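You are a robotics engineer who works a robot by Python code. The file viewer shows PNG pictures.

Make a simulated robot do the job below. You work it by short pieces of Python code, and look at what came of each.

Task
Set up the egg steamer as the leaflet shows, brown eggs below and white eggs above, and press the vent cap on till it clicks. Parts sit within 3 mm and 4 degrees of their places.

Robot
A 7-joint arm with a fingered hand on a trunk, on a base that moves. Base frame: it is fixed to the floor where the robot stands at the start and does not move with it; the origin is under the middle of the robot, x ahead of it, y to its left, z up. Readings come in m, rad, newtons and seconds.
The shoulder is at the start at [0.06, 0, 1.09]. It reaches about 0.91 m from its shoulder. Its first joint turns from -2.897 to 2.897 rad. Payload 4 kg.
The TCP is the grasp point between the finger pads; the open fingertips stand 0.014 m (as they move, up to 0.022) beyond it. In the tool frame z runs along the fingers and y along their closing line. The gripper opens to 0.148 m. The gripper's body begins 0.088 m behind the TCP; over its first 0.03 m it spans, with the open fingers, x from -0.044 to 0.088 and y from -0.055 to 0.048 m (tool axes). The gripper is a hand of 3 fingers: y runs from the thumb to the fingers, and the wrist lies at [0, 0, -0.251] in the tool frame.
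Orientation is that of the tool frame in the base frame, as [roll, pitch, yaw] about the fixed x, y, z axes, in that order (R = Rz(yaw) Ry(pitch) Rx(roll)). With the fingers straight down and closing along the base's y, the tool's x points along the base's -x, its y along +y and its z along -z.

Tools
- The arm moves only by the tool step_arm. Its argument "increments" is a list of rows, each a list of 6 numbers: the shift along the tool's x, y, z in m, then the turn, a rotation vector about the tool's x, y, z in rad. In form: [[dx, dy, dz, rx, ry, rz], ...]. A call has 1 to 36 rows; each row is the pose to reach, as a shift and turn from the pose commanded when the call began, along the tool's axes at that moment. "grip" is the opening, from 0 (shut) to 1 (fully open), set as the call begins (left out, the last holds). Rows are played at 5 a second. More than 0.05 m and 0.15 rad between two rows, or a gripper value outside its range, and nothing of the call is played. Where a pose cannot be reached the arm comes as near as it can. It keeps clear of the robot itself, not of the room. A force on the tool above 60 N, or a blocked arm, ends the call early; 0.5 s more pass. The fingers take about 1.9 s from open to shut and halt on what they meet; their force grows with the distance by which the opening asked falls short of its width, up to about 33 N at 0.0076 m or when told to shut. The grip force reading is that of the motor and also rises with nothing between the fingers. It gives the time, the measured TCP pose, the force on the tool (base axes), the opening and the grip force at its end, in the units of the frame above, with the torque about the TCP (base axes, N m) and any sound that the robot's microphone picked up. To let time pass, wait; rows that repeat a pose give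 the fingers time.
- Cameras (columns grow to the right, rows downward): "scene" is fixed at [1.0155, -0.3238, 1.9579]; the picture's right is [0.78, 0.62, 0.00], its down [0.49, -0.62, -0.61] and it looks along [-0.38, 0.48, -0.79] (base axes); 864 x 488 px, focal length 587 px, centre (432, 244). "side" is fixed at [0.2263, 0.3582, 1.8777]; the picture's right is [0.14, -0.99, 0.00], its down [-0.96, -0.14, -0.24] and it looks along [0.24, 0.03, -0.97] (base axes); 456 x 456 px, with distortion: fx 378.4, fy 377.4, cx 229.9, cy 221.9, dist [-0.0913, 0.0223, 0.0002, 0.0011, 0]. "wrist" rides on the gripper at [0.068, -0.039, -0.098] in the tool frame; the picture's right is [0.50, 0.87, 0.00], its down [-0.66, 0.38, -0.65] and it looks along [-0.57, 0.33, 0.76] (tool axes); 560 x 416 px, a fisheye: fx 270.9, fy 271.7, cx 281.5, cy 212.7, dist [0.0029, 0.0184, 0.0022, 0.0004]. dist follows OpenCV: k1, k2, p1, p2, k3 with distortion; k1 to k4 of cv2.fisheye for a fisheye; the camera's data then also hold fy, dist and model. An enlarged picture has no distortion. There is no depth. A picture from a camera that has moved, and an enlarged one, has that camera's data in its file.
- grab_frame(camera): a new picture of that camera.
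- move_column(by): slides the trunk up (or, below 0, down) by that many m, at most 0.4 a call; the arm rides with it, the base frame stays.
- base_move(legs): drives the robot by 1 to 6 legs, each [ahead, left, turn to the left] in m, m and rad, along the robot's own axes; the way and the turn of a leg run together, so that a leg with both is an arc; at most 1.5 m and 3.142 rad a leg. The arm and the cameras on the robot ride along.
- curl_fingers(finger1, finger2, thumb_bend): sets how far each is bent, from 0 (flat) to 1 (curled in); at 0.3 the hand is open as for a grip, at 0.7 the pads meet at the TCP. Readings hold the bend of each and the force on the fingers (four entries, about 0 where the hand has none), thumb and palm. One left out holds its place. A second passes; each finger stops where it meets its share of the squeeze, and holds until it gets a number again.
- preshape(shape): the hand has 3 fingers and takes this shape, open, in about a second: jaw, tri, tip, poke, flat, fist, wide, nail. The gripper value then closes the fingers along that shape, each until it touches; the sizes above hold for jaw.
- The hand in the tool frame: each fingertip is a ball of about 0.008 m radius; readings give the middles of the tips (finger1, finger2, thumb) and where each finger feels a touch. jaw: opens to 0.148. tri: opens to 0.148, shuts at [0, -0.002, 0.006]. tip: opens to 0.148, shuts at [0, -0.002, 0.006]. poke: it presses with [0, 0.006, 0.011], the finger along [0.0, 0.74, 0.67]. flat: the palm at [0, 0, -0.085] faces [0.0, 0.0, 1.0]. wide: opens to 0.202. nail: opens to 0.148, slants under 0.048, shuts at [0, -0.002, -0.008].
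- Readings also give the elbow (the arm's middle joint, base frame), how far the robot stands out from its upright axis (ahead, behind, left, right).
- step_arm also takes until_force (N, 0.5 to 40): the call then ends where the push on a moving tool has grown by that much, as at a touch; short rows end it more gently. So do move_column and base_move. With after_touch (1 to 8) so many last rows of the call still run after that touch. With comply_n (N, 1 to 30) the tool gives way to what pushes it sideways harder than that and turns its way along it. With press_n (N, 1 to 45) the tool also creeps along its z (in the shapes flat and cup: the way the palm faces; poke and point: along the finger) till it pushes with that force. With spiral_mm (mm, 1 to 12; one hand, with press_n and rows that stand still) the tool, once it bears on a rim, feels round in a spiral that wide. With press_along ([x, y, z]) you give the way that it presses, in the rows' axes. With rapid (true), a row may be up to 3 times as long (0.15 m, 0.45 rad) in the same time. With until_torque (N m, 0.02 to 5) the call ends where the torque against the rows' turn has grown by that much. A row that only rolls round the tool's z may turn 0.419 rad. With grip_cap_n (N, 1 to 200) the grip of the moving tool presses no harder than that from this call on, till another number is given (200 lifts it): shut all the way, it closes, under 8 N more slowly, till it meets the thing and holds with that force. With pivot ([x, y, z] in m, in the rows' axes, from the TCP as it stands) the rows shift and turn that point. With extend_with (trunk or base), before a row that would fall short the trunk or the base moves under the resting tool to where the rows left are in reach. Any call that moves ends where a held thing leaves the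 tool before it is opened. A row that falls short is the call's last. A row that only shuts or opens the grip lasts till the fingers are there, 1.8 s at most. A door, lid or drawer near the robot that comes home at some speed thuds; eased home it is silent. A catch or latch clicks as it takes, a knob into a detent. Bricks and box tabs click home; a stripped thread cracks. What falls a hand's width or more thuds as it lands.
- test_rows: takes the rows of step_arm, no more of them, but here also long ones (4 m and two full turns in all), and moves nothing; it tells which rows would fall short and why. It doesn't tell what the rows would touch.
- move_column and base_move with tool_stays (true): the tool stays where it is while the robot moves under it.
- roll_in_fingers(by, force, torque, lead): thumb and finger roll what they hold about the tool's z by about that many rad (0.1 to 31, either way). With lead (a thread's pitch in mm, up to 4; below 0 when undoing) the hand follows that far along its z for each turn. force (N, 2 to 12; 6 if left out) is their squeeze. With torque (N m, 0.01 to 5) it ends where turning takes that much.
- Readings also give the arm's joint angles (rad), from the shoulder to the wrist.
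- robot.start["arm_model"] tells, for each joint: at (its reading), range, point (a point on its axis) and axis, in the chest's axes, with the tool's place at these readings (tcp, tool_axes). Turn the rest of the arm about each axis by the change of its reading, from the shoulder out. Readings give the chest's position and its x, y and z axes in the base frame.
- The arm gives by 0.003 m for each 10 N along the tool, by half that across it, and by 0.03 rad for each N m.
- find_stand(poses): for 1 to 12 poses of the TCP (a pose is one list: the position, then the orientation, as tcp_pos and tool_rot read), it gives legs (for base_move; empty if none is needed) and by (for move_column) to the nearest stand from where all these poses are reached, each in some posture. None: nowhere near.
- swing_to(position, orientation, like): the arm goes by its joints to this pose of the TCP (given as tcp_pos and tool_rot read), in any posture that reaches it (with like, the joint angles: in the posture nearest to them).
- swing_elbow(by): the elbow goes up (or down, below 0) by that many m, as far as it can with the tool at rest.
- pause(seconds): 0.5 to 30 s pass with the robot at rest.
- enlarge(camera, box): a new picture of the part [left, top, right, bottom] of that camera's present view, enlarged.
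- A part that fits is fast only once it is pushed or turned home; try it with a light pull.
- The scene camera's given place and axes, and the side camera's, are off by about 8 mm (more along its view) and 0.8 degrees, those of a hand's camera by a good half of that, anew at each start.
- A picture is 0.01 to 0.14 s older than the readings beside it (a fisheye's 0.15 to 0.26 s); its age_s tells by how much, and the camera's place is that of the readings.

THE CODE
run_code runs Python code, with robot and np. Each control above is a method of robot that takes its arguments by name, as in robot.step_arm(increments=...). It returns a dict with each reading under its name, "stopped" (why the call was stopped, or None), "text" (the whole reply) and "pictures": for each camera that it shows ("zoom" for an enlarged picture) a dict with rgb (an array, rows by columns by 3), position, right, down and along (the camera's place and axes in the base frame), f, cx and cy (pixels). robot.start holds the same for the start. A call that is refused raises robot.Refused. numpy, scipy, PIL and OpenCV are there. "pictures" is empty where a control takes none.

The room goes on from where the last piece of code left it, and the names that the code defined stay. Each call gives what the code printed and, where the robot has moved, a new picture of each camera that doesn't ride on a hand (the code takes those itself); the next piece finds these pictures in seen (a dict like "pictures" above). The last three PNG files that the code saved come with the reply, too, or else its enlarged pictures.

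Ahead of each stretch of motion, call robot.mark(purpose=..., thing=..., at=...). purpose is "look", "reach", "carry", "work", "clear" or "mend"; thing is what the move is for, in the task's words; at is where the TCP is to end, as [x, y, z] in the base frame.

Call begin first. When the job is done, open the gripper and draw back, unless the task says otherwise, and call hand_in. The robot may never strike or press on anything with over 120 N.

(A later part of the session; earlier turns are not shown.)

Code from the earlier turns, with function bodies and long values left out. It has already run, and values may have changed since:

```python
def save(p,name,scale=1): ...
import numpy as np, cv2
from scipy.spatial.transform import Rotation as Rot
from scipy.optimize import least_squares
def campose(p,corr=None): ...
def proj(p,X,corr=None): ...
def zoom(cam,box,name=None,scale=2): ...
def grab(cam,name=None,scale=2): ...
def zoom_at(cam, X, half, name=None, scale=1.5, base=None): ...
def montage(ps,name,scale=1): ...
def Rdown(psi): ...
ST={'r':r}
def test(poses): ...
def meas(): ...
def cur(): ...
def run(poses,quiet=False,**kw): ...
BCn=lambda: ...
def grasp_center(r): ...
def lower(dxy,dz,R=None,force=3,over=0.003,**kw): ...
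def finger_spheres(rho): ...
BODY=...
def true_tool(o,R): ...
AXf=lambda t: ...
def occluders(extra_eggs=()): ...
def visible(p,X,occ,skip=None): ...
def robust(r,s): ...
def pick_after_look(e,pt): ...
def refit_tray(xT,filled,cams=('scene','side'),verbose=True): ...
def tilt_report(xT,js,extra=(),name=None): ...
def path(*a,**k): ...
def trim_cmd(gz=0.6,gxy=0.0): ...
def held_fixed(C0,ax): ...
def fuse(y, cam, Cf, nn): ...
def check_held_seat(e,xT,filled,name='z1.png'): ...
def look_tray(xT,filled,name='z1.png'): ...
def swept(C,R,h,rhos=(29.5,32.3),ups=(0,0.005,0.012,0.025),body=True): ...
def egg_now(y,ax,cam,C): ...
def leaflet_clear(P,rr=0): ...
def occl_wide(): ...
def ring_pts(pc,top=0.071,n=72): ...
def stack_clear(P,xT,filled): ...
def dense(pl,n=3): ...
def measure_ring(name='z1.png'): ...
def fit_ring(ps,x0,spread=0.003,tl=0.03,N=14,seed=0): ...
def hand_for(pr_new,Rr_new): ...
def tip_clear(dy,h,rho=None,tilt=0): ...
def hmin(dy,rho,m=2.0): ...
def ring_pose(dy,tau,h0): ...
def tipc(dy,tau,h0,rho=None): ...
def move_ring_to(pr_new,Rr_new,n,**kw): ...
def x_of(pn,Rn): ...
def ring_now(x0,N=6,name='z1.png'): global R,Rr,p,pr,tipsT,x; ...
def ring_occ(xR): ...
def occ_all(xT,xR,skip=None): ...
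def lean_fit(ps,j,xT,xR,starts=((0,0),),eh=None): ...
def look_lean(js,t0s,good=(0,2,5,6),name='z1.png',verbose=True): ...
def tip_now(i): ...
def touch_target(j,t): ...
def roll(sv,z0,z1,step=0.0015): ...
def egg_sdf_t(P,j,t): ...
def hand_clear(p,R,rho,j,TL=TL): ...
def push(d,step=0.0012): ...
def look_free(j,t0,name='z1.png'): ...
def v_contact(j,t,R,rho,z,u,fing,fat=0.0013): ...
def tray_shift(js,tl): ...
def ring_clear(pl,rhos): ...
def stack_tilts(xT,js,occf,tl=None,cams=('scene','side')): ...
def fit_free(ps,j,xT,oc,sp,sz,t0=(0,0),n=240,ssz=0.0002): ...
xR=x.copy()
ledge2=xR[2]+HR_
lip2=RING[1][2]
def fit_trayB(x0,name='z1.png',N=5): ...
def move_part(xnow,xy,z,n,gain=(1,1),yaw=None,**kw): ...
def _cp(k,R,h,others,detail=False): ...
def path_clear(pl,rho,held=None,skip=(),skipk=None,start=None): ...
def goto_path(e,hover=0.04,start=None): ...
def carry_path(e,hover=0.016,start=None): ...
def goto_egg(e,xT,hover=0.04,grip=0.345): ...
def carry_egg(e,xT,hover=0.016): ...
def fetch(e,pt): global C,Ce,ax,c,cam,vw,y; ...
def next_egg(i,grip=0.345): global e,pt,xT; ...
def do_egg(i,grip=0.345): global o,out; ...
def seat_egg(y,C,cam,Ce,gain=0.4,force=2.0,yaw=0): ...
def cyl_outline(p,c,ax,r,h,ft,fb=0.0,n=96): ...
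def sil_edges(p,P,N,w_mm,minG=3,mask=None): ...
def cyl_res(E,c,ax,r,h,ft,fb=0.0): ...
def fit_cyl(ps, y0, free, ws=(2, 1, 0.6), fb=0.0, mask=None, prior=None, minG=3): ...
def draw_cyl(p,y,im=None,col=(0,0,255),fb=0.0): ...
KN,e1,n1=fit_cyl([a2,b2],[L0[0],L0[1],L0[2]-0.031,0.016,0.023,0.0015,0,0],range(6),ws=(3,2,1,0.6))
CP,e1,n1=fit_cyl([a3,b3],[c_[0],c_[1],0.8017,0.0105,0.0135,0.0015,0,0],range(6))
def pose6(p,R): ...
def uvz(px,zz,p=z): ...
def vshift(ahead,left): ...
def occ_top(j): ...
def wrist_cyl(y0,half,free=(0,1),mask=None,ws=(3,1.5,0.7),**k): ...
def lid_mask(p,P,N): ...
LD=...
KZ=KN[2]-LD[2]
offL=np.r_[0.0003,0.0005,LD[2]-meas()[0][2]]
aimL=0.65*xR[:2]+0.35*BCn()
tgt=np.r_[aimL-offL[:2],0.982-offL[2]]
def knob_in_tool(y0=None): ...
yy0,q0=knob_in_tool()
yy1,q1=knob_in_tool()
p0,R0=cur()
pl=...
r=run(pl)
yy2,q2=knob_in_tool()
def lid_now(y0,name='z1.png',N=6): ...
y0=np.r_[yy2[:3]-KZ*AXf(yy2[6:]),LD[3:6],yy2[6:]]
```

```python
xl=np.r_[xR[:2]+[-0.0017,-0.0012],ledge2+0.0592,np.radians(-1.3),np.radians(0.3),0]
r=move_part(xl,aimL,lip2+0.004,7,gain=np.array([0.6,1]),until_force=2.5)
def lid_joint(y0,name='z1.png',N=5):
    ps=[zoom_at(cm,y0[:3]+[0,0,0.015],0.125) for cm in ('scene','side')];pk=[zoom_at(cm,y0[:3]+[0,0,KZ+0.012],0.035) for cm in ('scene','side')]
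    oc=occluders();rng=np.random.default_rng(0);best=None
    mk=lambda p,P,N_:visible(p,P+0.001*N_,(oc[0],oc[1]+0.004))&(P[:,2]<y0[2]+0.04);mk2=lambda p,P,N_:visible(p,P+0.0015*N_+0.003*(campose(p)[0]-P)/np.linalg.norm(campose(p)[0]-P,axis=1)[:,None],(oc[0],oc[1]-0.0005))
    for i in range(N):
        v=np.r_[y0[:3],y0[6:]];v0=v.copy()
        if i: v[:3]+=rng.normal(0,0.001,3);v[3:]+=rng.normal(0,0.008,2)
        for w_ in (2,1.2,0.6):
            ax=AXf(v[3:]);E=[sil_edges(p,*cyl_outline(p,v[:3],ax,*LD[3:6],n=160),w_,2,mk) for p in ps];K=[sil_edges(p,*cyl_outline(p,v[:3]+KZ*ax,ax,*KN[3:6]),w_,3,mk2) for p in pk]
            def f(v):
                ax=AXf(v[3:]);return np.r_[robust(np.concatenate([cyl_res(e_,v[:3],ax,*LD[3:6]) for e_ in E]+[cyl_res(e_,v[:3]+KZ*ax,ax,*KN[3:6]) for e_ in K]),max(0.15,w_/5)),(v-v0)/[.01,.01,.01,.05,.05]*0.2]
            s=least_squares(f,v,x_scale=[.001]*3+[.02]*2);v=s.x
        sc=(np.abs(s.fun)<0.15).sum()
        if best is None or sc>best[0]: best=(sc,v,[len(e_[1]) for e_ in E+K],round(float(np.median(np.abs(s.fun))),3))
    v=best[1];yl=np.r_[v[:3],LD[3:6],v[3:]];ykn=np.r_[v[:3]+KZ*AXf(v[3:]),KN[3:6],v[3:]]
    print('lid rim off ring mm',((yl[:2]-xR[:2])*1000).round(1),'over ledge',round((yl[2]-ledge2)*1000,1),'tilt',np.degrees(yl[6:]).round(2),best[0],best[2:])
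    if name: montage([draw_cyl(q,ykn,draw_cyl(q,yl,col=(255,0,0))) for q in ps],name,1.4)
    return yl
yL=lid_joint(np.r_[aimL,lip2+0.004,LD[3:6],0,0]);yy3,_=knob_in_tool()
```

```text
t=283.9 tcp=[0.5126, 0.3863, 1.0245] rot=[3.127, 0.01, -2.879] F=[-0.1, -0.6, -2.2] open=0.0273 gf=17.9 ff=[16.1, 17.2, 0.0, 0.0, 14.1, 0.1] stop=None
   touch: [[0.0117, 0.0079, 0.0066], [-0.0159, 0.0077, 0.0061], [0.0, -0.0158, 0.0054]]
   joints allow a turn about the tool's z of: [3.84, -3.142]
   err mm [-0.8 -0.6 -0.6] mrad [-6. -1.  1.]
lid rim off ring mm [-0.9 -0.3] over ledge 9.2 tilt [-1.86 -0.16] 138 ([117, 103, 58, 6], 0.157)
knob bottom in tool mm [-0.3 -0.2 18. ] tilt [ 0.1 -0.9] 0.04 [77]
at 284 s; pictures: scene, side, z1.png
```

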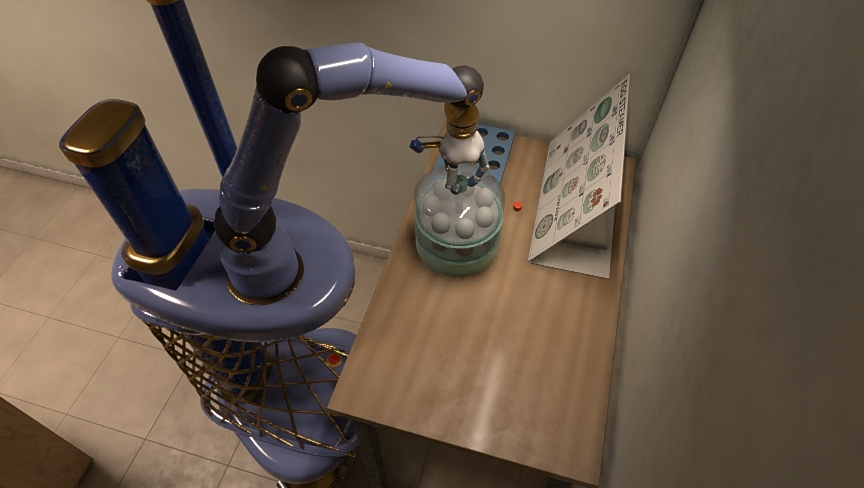

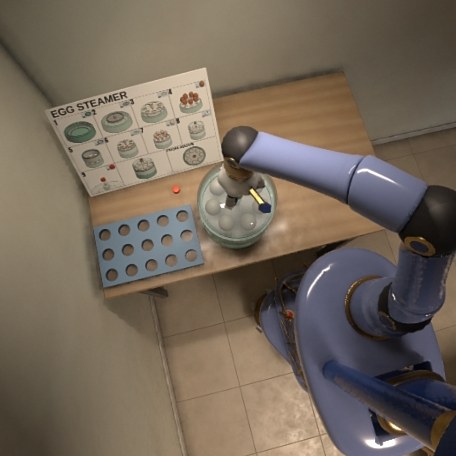

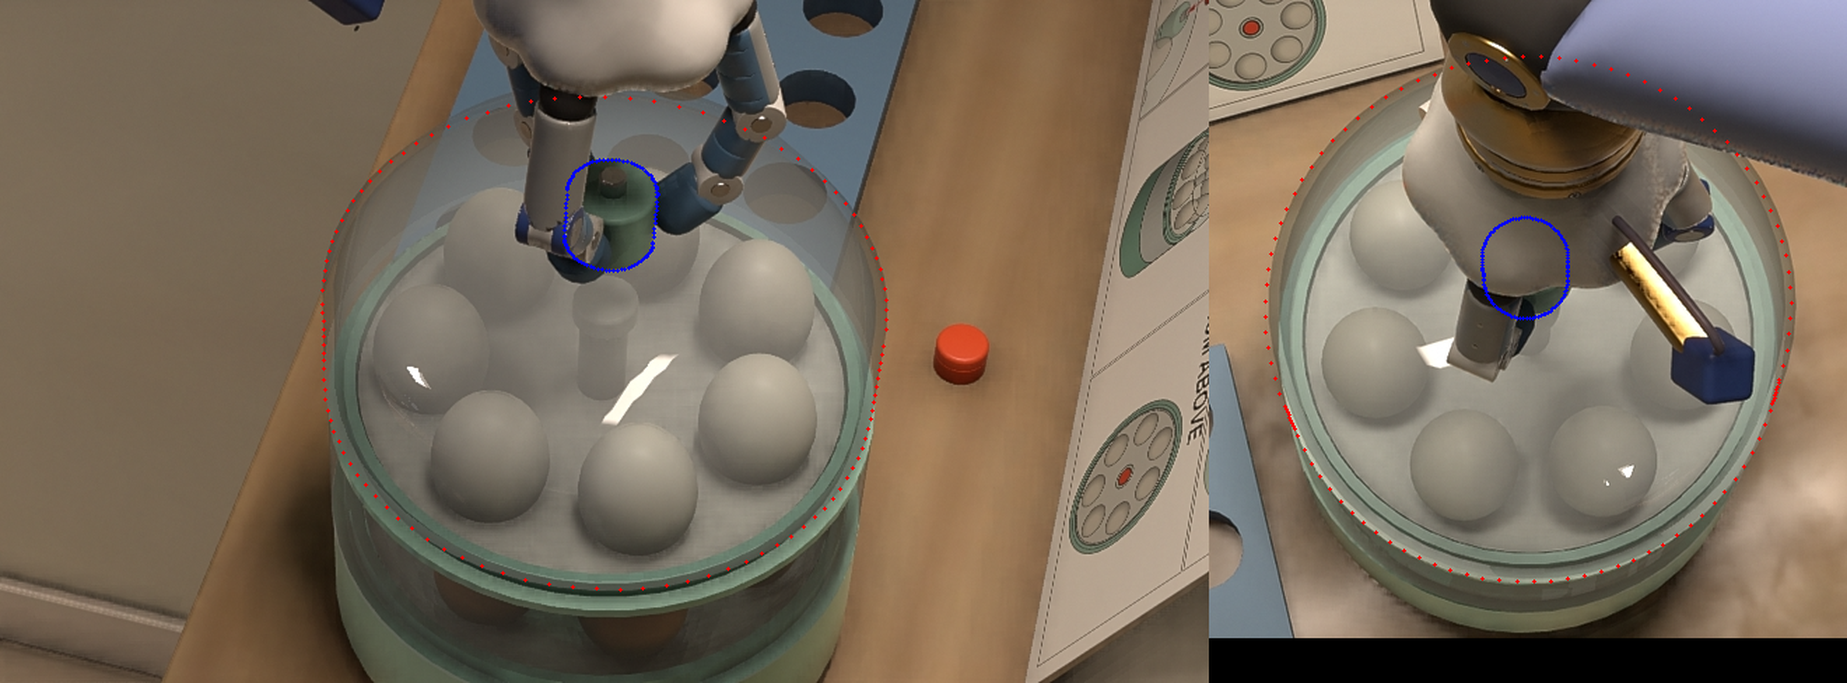

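```python
yH=np.r_[xR[:2]+[0.0,-0.001],ledge2+0.0118,LD[3:6],np.radians(-0.6),np.radians(-0.3)]
def rim_tiles(yl,name='z1.png',extra=None):
    rows=[]
    for cm,azs in (('scene',(-150,-100,-55,-5,35)),('side',(95,140,186,230,275))):
        ims=[]
        for az in azs:
            X=yl[:3]+0.1*np.array([np.cos(np.radians(az)),np.sin(np.radians(az)),0]);q=zoom_at(cm,X,0.022);im=q['rgb'].copy()
            a_=np.linspace(0,2*np.pi,200,endpoint=False);Rm=Rot.from_rotvec([yl[6],yl[7],0]).as_matrix()
            for u_ in proj(q,np.c_[0.1013*np.cos(a_),0.1013*np.sin(a_),0*a_]@Rm.T+yl[:3]):
                if np.isfinite(u_).all() and abs(u_).max()<2000: cv2.circle(im,(int(round(u_[0])),int(round(u_[1]))),1,(255,0,0),-1)
            h,w=im.shape[:2];c0=(w-h)//2;ims.append(cv2.resize(im[:,c0:c0+h],(380,380)))
        rows.append(np.hstack(ims))
    save(np.vstack(rows),name,1)
rim_tiles(yH);w=grab('wrist','w.png',2)
```

```text
at 284 s; pictures: z1.png, w.png
```

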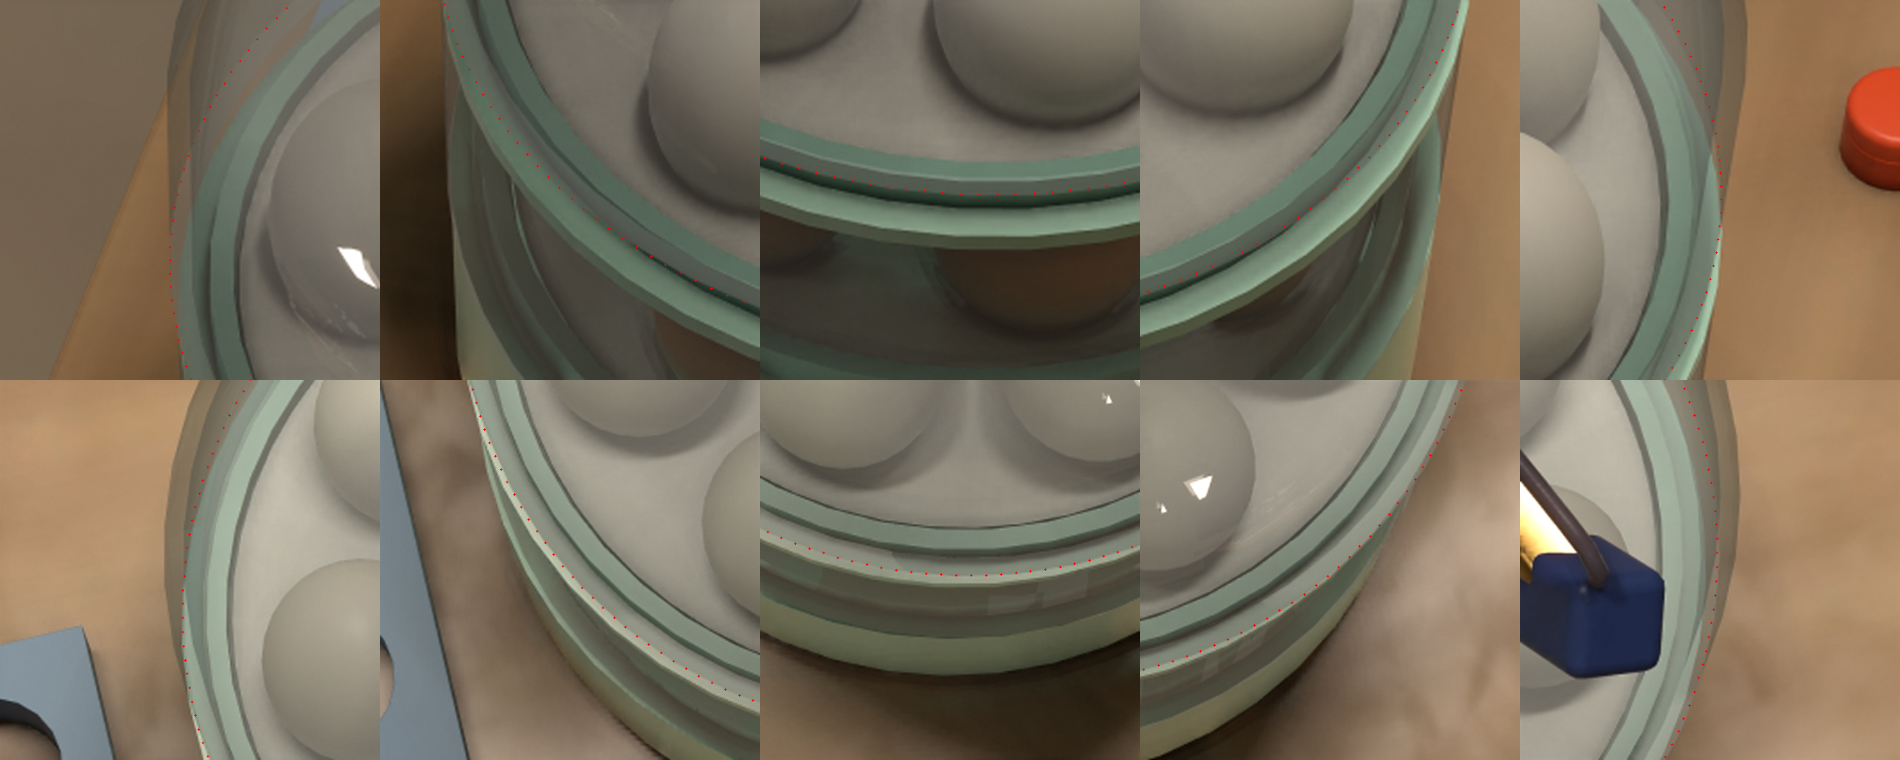

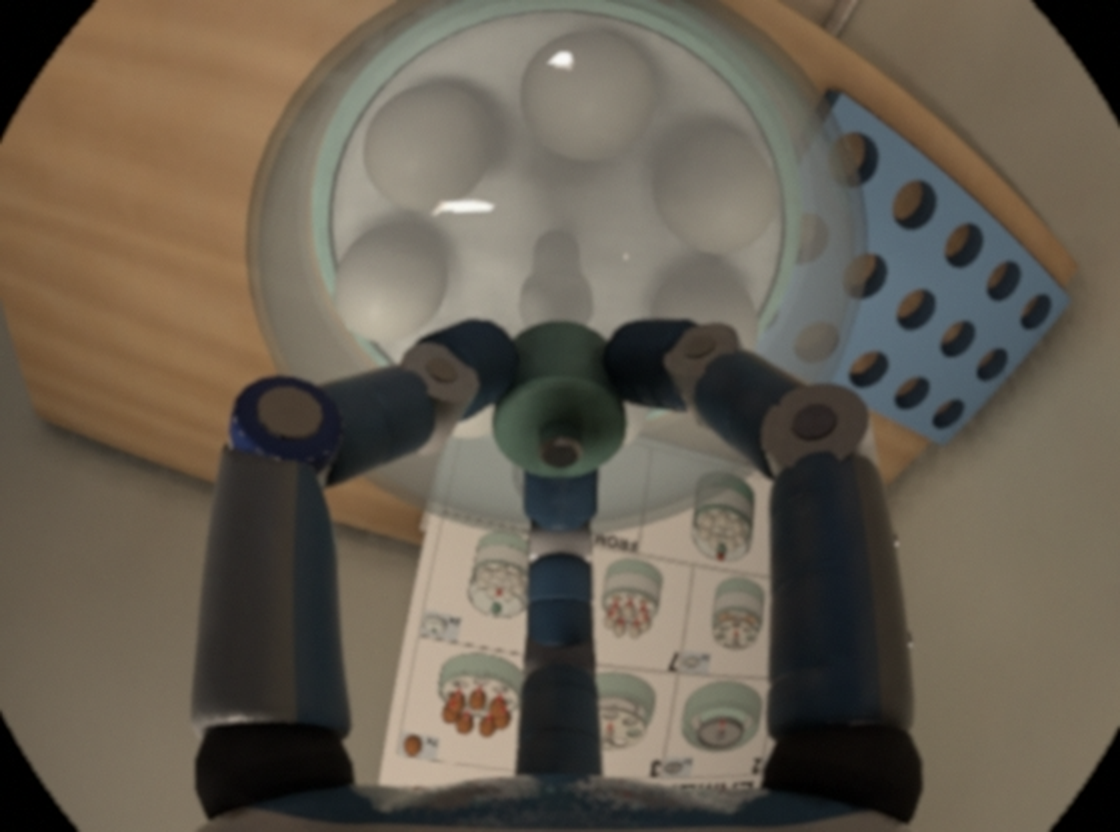

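```python
z_h=meas()[0][2]
r=lower([0.0001,0.0011],-0.0118,force=2.5,over=0.003);print('went down mm',round((z_h-meas()[0][2])*1000,1))
yH=np.r_[xR[:2],ledge2,LD[3:6],0,0];rim_tiles(yH)
yL=lid_joint(yH,name='z2.png')
```

```text
t=285.7 tcp=[0.5104, 0.3877, 1.0139] rot=[3.127, 0.01, -2.879] F=[-0.3, -1.1, -0.9] open=0.0273 gf=18.0 ff=[16.3, 17.1, 0.1, 0.0, 14.2, 0.0] stop=stopped in row 7: the force on the tool changed by as much as was asked; the commanded pose now lies on the row's line, as far along as the tool got
   touch: [[0.0116, 0.0083, 0.0062], [-0.0155, 0.0073, 0.0056], [0.0003, -0.0145, 0.004]]
   joints allow a turn about the tool's z of: [4.712, -3.142]
   stopped in row 7: the force on the tool changed by as much as was asked; the commanded pose now lies on the row's line, as far along as the tool got
   err mm [-3.1 -0.3  3.6] mrad [-6. -1.  1.]
went down mm 10.6
lid rim off ring mm [0.5 0.1] over ledge -1.5 tilt [-2.18 -1.45] 143 ([88, 112, 59, 5], 0.126)
at 286 s; pictures: scene, side, z1.png, z2.png
```

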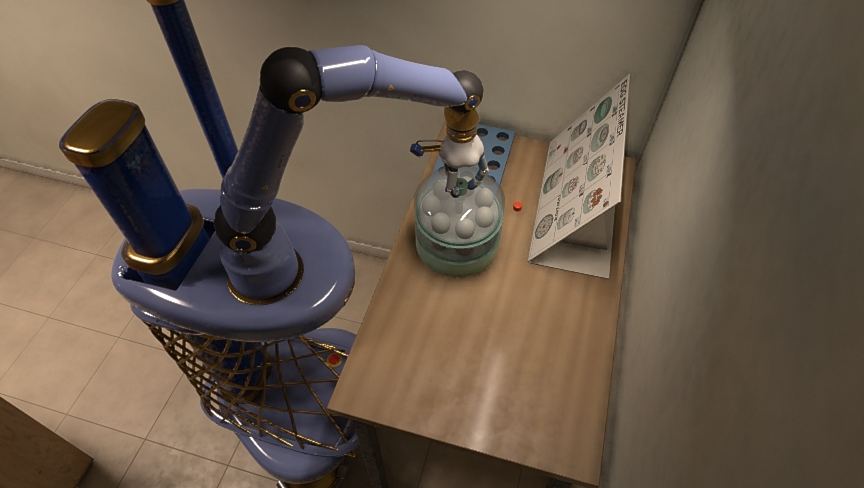

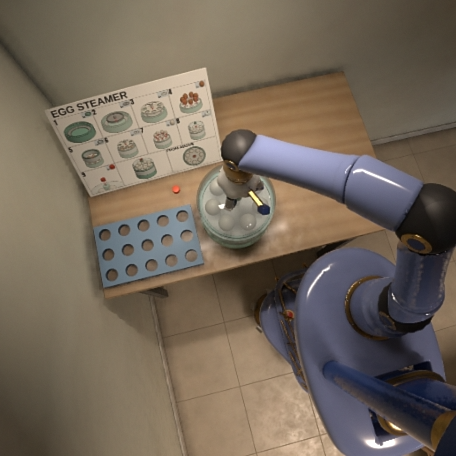

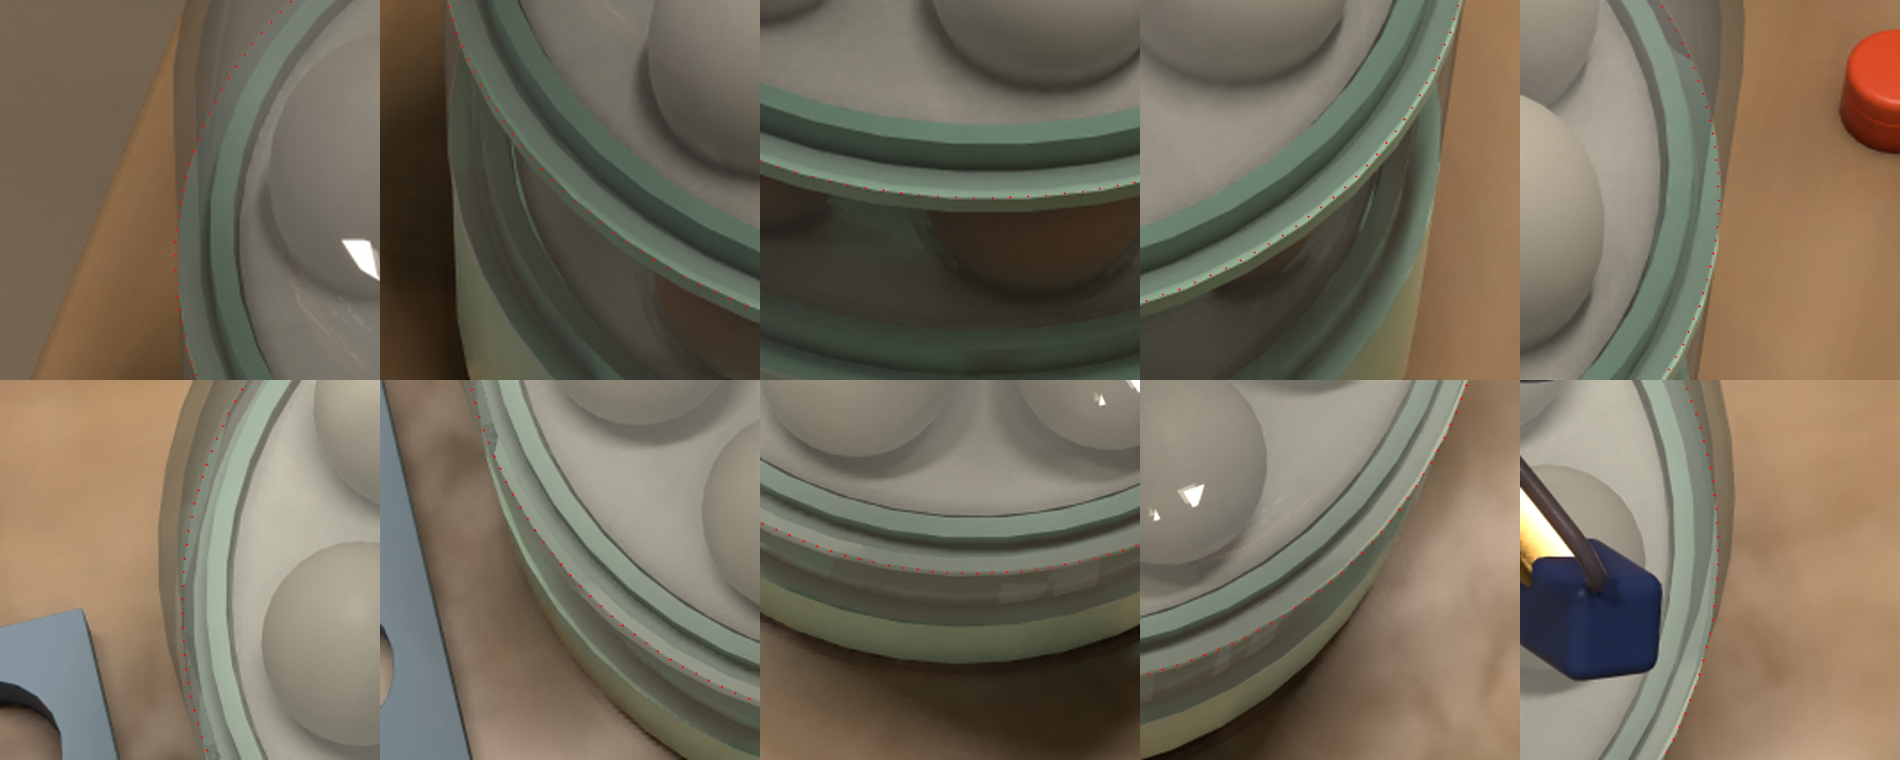

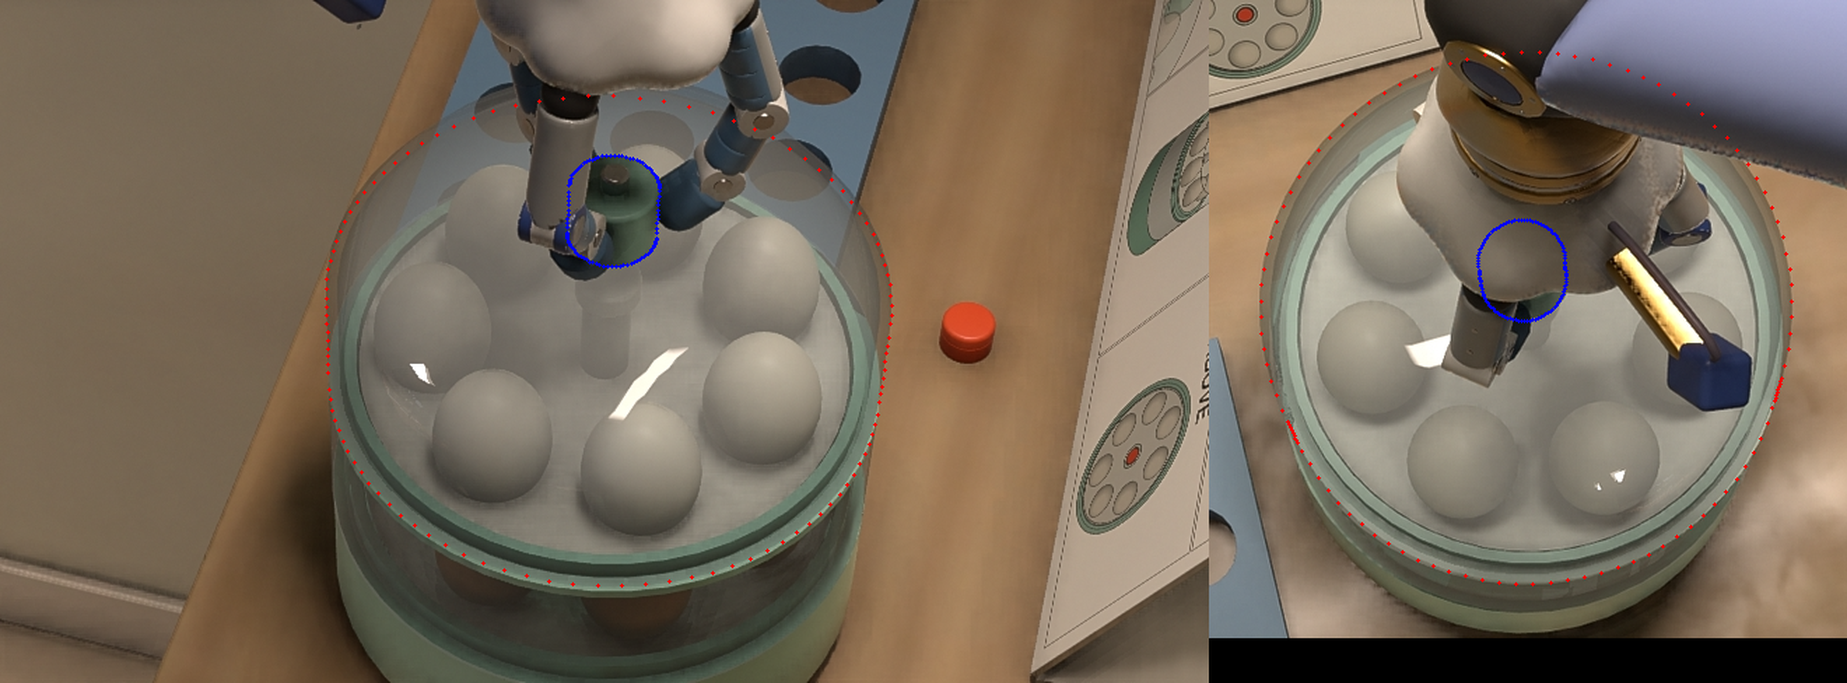

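```python
Rc_=Rdown(np.radians(-25));gcap=np.r_[CP[:2],0.8165]+Rc_@np.array([0.0002,-0.0003,0]);p0,R0=cur()
pl=[(p0,R0)]+path([(np.r_[p0[:2],1.052],None),(np.r_[gcap[:2]+[-0.008,0.0],1.035],Rc_),(gcap+[0,0,0.03],None)],blend=[0.016,0.07],vmax=0.042,acc=0.016)
def lid_sdf(P):
    rad=np.hypot(P[:,0]-xR[0],P[:,1]-xR[1]);z=P[:,2]-ledge2
    prof=np.array([[0.1013,zz] for zz in np.arange(-0.12,0.0451,0.003)]+[[0.1013*np.cos(t),0.045+0.028*np.sin(t)] for t in np.linspace(0,1.41,30)]+[[0.016,zz] for zz in np.arange(0.072,0.0961,0.002)]+[[rr_,0.096] for rr_ in (0.012,0.008)]+[[0.005,0.1],[0.005,0.1027],[0,0.1027]])
    return np.hypot(rad[:,None]-prof[:,0],z[:,None]-prof[:,1]).min(1)
def clear2(pl,rho):
    S=np.vstack([finger_spheres(rho),BODY]);o=[]
    for p_,R_ in pl:
        P=S[:,:3]@R_.T+p_;o.append((round(float((lid_sdf(P)-S[:,3]).min()*1000)),round(float(np.min(leaflet_clear(P,S[:,3]))*1000))))
    return o
print(len(pl),clear2(pl+[(gcap,Rc_)],31));test(pl+[(gcap,Rc_)])
```

```text
15 [(5, 213), (6, 220), (18, 227), (13, 207), (31, 187), (42, 168), (50, 148), (54, 120), (43, 94), (24, 71), (24, 52), (24, 38), (24, 28), (24, 25), (24, 25), (24, 9)]
every row is in reach
fingertips at the last pose, as now bent (base frame): [[0.549, 0.592, 0.811], [0.582, 0.578, 0.81], [0.552, 0.558, 0.811]]
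at 286 s; pictures: scene, side
```

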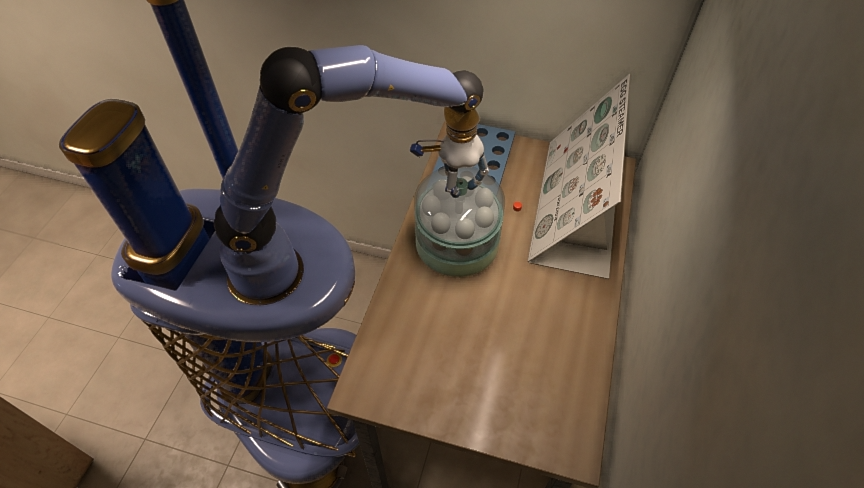

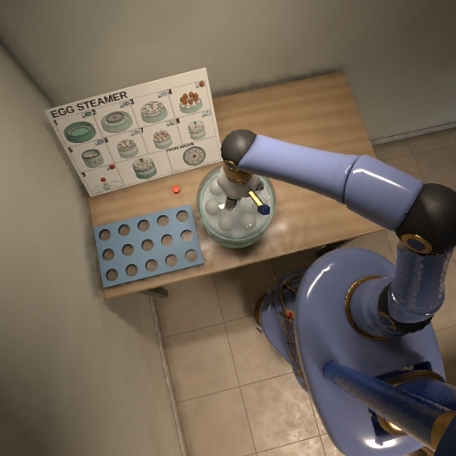

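```python
Rc_=Rdown(np.radians(-35));gcap=np.r_[CP[:2],0.8165]+Rc_@np.array([0.0002,-0.0003,0]);p0,R0=cur()
ST['cmd']=(np.r_[0.5*(p0[:2]+meas()[0][:2]),p0[2]],R0);p0,R0=cur()
pl=[(p0,R0)]+path([(np.r_[p0[:2],1.054],None),(np.r_[gcap[:2]+[-0.008,0.0],1.04],Rc_),(gcap+[0,0,0.03],None)],blend=[0.014,0.07],vmax=0.042,acc=0.016)
print(len(pl),clear2(pl+[(gcap,Rc_)],29))
robot.mark(purpose='reach',thing='vent cap',at=list(map(float,gcap)))
r=run(pl,grip=0.285);print(r['text'].split('joint angles')[1])
yc,e_,n,q=wrist_cyl(CP,0.035,free=(0,1,2));print('cap seen by wrist - map',((yc-CP)[:3]*1000).round(1),e_,n)
save(draw_cyl(q,yc),'z1.png',1.2)
```

```text
17 [(4, 216), (4, 222), (20, 233), (12, 218), (20, 203), (38, 188), (46, 173), (53, 159), (62, 143), (59, 117), (44, 93), (29, 72), (29, 54), (29, 40), (29, 32), (29, 29), (29, 28), (29, 13)]
t=290.2 tcp=[0.5623, 0.5758, 0.8458] rot=[-3.14, -0.001, 2.532] F=[-0.2, -0.5, 0.2] open=0.0411 gf=0.0 ff=[0.0, 0.0, 0.0, 0.0, 0.1, 0.1] stop=None
   joints allow a turn about the tool's z of: [2.967, -3.491]
   err mm [ 0.1 -0.4 -0.7] mrad [-1.  2.  1.]
: [-0.684, 1.168, 0.15, 0.808, -0.147, 1.175, 0.236]
elbow: [0.4457, 0.2872, 1.1872]
joints allow a turn about the tool's z of: [2.967, -3.491]
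trunk travel left (down, up): [-0.525, 0.065]
robot x, y, heading: [0.2433, -0.0212, 0.397]
stands out: [0.592, 0.337, 0.498, 0.308]
chest position: [0.242, -0.024, 1.0896]
chest axes: [[0.9219, 0.3875, -0.0002], [-0.3875, 0.9219, -0.0002], [0.0001, 0.0003, 1.0]]
cap seen by wrist - map [-0.2  1.2 -0.3] 0.062 [109]
at 290 s; pictures: scene, side, z1.png
```

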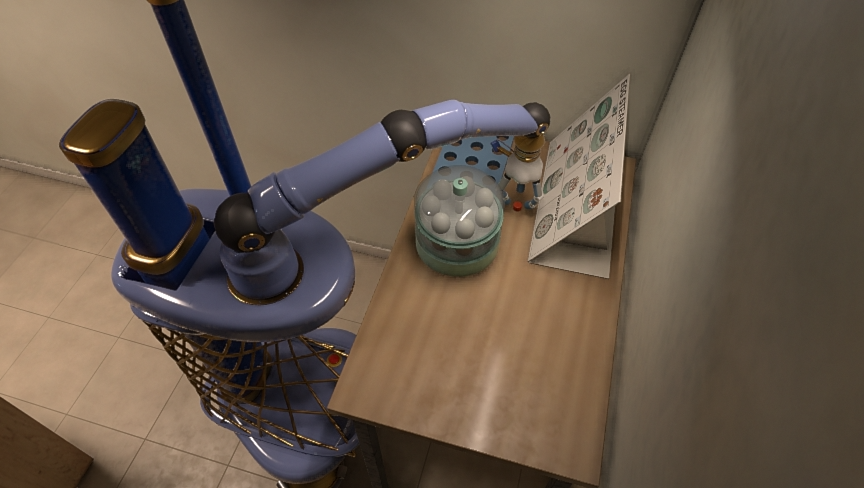

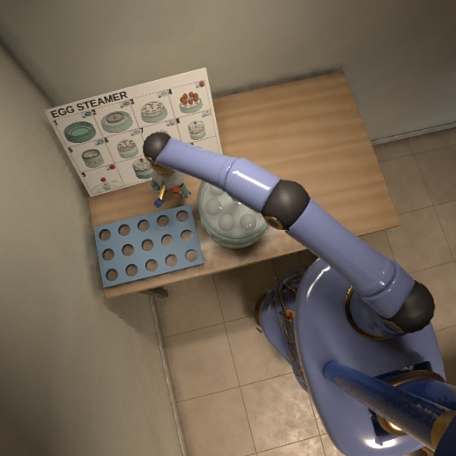

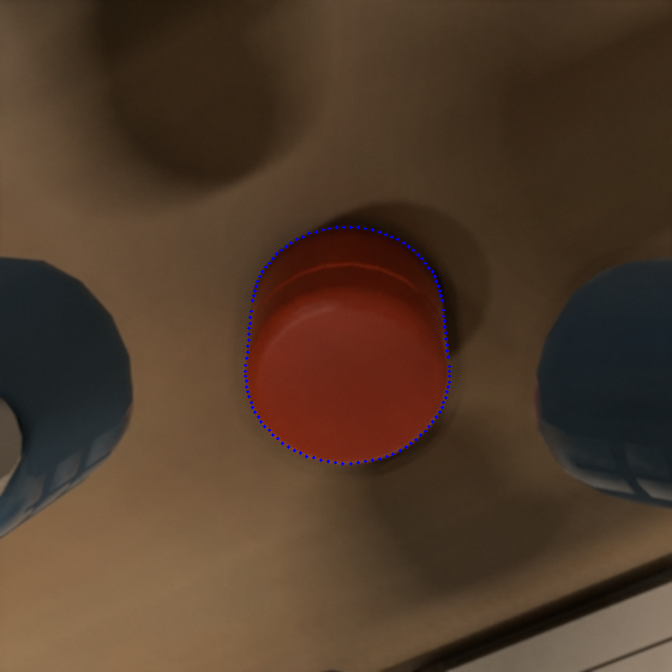

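```python
k0=np.r_[xR[:2],ledge2+KZ,KN[3:6],0,0];qs=zoom_at('scene',k0[:3]+[0,0,0.015],0.03)
KS,e_,n=fit_cyl([qs],k0,(0,1),ws=(3,1.5,0.7));print('knob off ring',((KS[:2]-xR[:2])*1000).round(2),e_,n)
KS2,e_,n=fit_cyl([qs],KS,(0,1,6,7),ws=(1,0.6));print(' with tilt',((KS2[:2]-xR[:2])*1000).round(2),np.degrees(KS2[6:]).round(1),e_,n)
PS_,e_,n=fit_cyl([qs],np.r_[KS[:2],KS[2]+KN[4],0.0049,0.0066,0.0008,0,0],(0,1,4),ws=(1,0.5));print('pin',((PS_[:2]-xR[:2])*1000).round(2),PS_[2:6].round(4),e_,n)
save(draw_cyl(qs,PS_,draw_cyl(qs,KS)),'z2.png',1.3)
rim_tiles(np.r_[KS[:2],ledge2,LD[3:6],0,0])
```

```text
knob off ring [-0.83  1.08] 0.066 [109]
 with tilt [-0.83  1.04] [-0.3  0.1] 0.056 [109]
pin [-0.85  1.28] [1.0184e+00 4.9000e-03 6.6000e-03 8.0000e-04] 0.029 [105]
at 290 s; pictures: z2.png, z1.png
```

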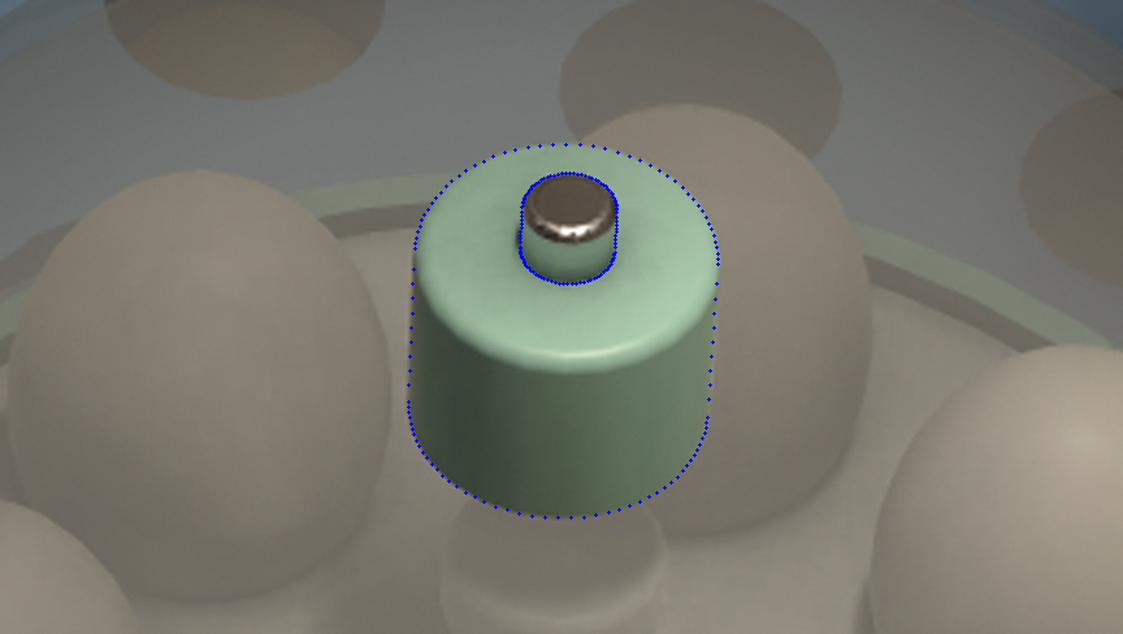

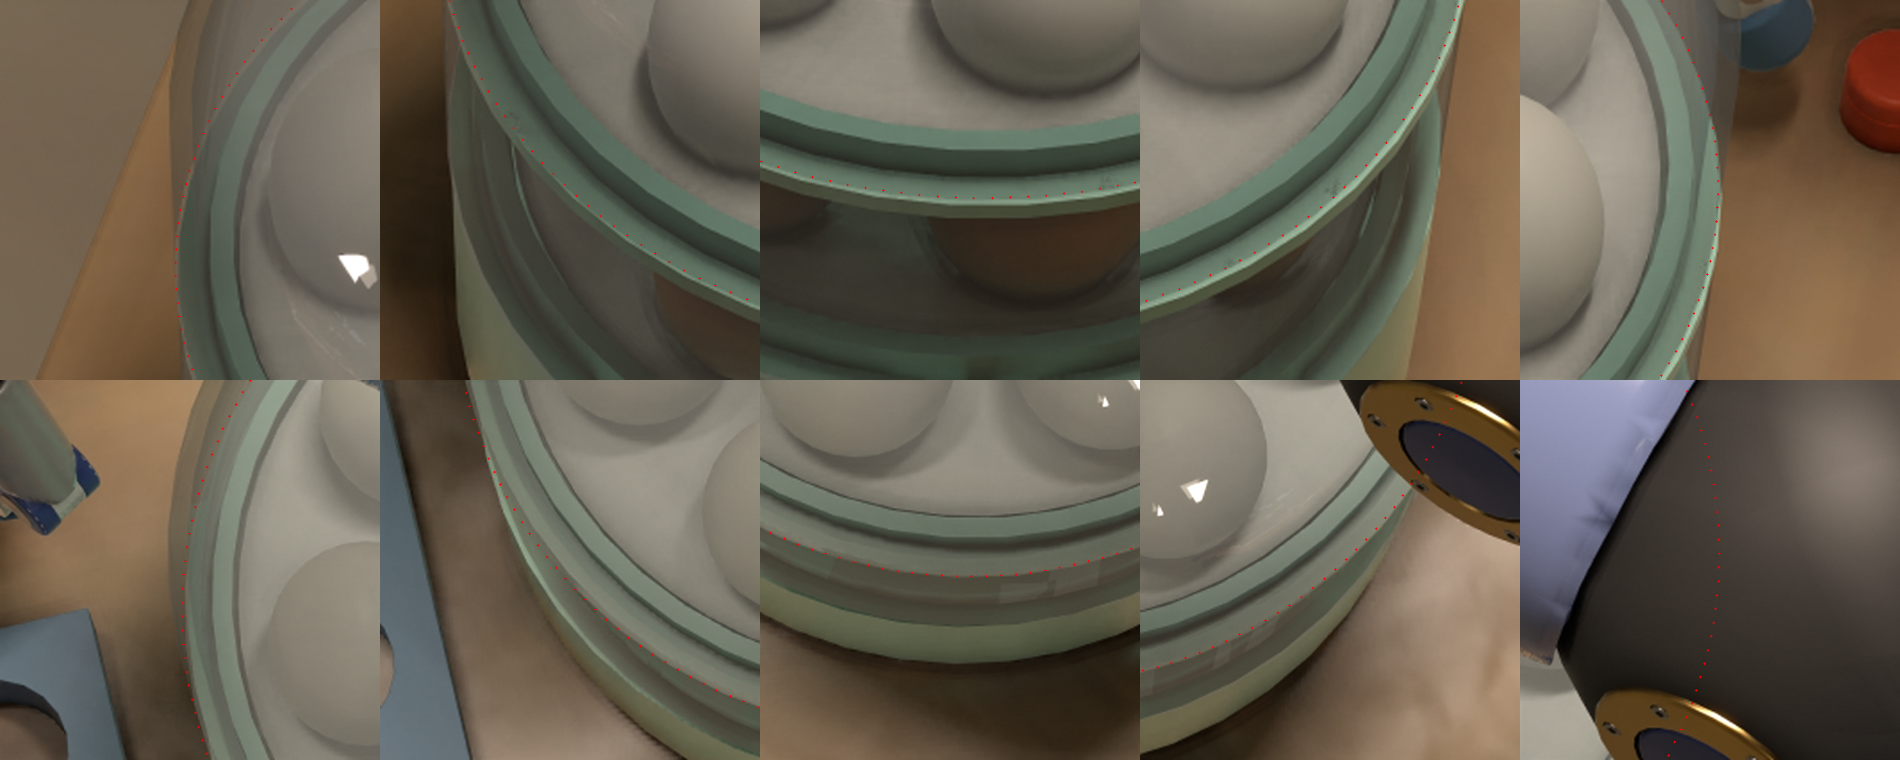

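```python
p0,R0=cur();now=0.6*meas()[0]+0.4*p0;d=gcap+(yc-CP)[:3]*0.8-now;print(d*1000)
pl=[(p0+np.r_[d[:2]*a_,d[2]+b_],R0) for a_,b_ in ((0.6,0.022),(1,0.013),(1,0.007),(1,0.0035))]
r=run(pl);p1=cur()[0]
r=run([(p1+[0,0,-z_],R0) for z_ in (0.0012,0.0024,0.0035,0.0035)],until_force=1.5)
yc2,e_,n,q=wrist_cyl(CP,0.035,free=(0,1,2));pt,Rtt=true_tool(*campose(q));print('cap bottom in tool',(Rtt.T@(yc2[:3]-pt)*1000).round(1),e_,n,grasp_center(r))
a=zoom_at('scene',CP[:3]+[0,0,0.012],0.035);montage([draw_cyl(q,yc2),a['rgb']],'z1.png',1.3)
```

```text
[ -0.20901051   1.21525873 -29.81625854]
t=291.3 tcp=[0.561, 0.5786, 0.8189] rot=[-3.14, -0.001, 2.532] F=[-0.2, -1.0, 0.9] open=0.0411 gf=0.1 ff=[0.1, 0.0, 0.0, 0.1, 0.0, 0.0] stop=None
   joints allow a turn about the tool's z of: [2.967, -3.491]
   err mm [-1.   1.2 -1.3] mrad [-1.  2.  1.]
t=292.3 tcp=[0.5609, 0.5773, 0.8144] rot=[-3.14, -0.002, 2.532] F=[0.2, -0.6, 0.5] open=0.0408 gf=0.0 ff=[0.0, 0.5, 0.0, 0.1, 0.0, 0.0] stop=None
   touch: [-, [-0.0237, 0.0152, 0.0156], -]
   joints allow a turn about the tool's z of: [2.967, -3.491]
   err mm [-1.1 -0.1 -2.3] mrad [-0.  3.  1.]
cap bottom in tool [-0.4  0.8 15. ] 0.077 [110] (array([0.56061056, 0.5768108 , 0.80853413]), array([-5.45074112e-05, -5.57455916e-04,  5.86666667e-03]), np.float64(0.029042579713869213))
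at 292 s; pictures: scene, side, z1.png
```

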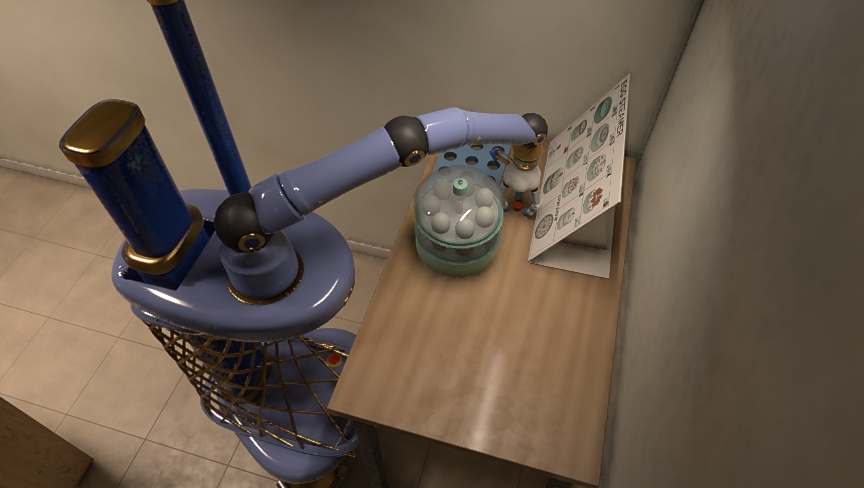

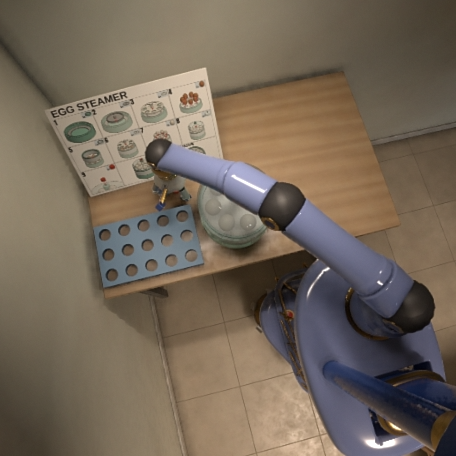

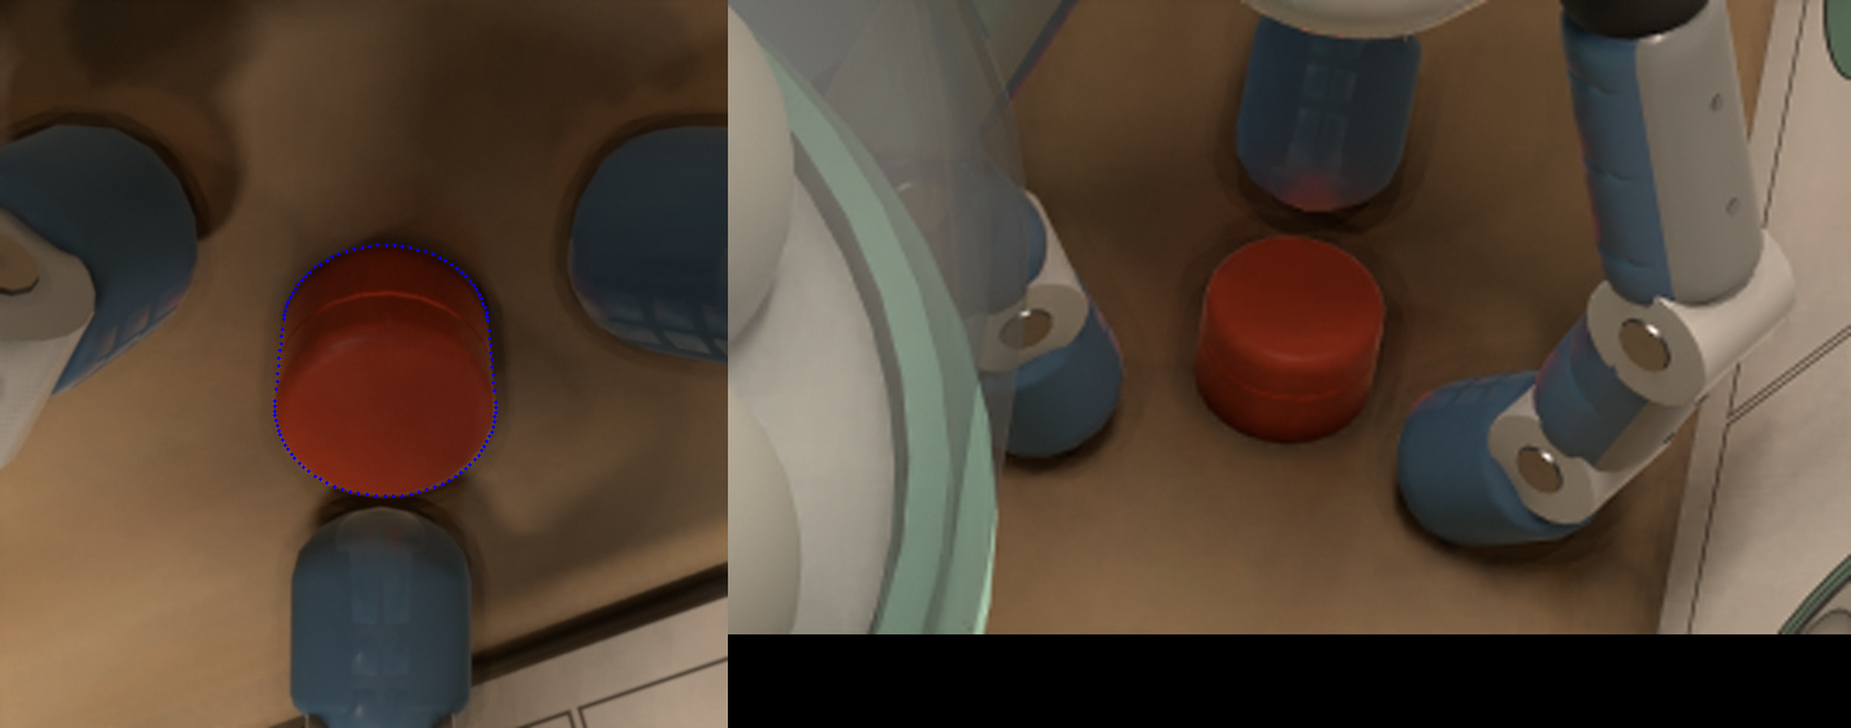

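```python
p0,R0=cur();r=run([(p0+[0.0005,0,0.0011],R0)]*5,grip=0,grip_cap_n=14);print(r['fingertips'])
def cap_in_tool(show=None):
    p,R=meas();y0=np.r_[p+R@np.array([0,0,0.0158]),CP[3:6],0,0];best=None
    w=grab('wrist');m=y0[:3]+[0,0,0.007];u=proj(w,m)[0];h=0.03/np.linalg.norm(m-campose(w)[0])*w['f'];q=zoom('wrist',[u[0]-h,u[1]-h,u[0]+h,u[1]+h]);oc=occluders()
    mk=lambda p,P,N_:visible(p,P+0.0015*N_+0.004*(campose(p)[0]-P)/np.linalg.norm(campose(p)[0]-P,axis=1)[:,None],(oc[0],oc[1]-0.001))
    for d in ((0,0,0),(0.001,0,0),(-0.001,0,0),(0,0.001,0),(0,-0.001,0)):
        o=fit_cyl([q],y0+np.r_[d,np.zeros(5)],(0,1,2,6,7),ws=(1.5,0.9,0.5),mask=mk,prior=[.003,.003,.003,1,1,1,.1,.1])
        if best is None or sum(o[2])/(o[1]+.05)>sum(best[2])/(best[1]+.05): best=o
    yy=best[0];pt,Rtt=true_tool(*campose(q));ct=Rtt.T@(yy[:3]-pt);print('cap bottom in tool mm',(ct*1000).round(1),'tilt',np.degrees(yy[6:]).round(1),best[1:]);return yy,q,ct
yc3,q,ct=cap_in_tool();a=zoom_at('scene',CP[:3]+[0,0,0.012],0.03);montage([draw_cyl(q,yc3),a['rgb']],'z1.png',1.3)
```

```text
t=293.8 tcp=[0.5616, 0.5761, 0.8163] rot=[-3.14, -0.002, 2.532] F=[1.0, 0.7, -1.0] open=0.0164 gf=14.1 ff=[11.8, 12.2, 0.0, 0.0, 12.2, 0.0] stop=None
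   mean force: [0.03, -0.07, 0.24]
   touch: [[0.0099, 0.0069, 0.0058], [-0.0084, 0.0062, 0.0075], [-0.0001, -0.0087, 0.0064]]
   joints allow a turn about the tool's z of: [2.967, -3.491]
   err mm [-0.9 -1.3 -1.5] mrad [-0.  3.  1.]
[[0.0147, 0.0094, 0.0052], [-0.0129, 0.0075, 0.0063], [-0.0005, -0.0146, 0.0051]]
cap bottom in tool mm [ 2.1  0.9 15.3] tilt [-0.1  1.7] (0.031, [68])
at 294 s; pictures: scene, side, z1.png
```

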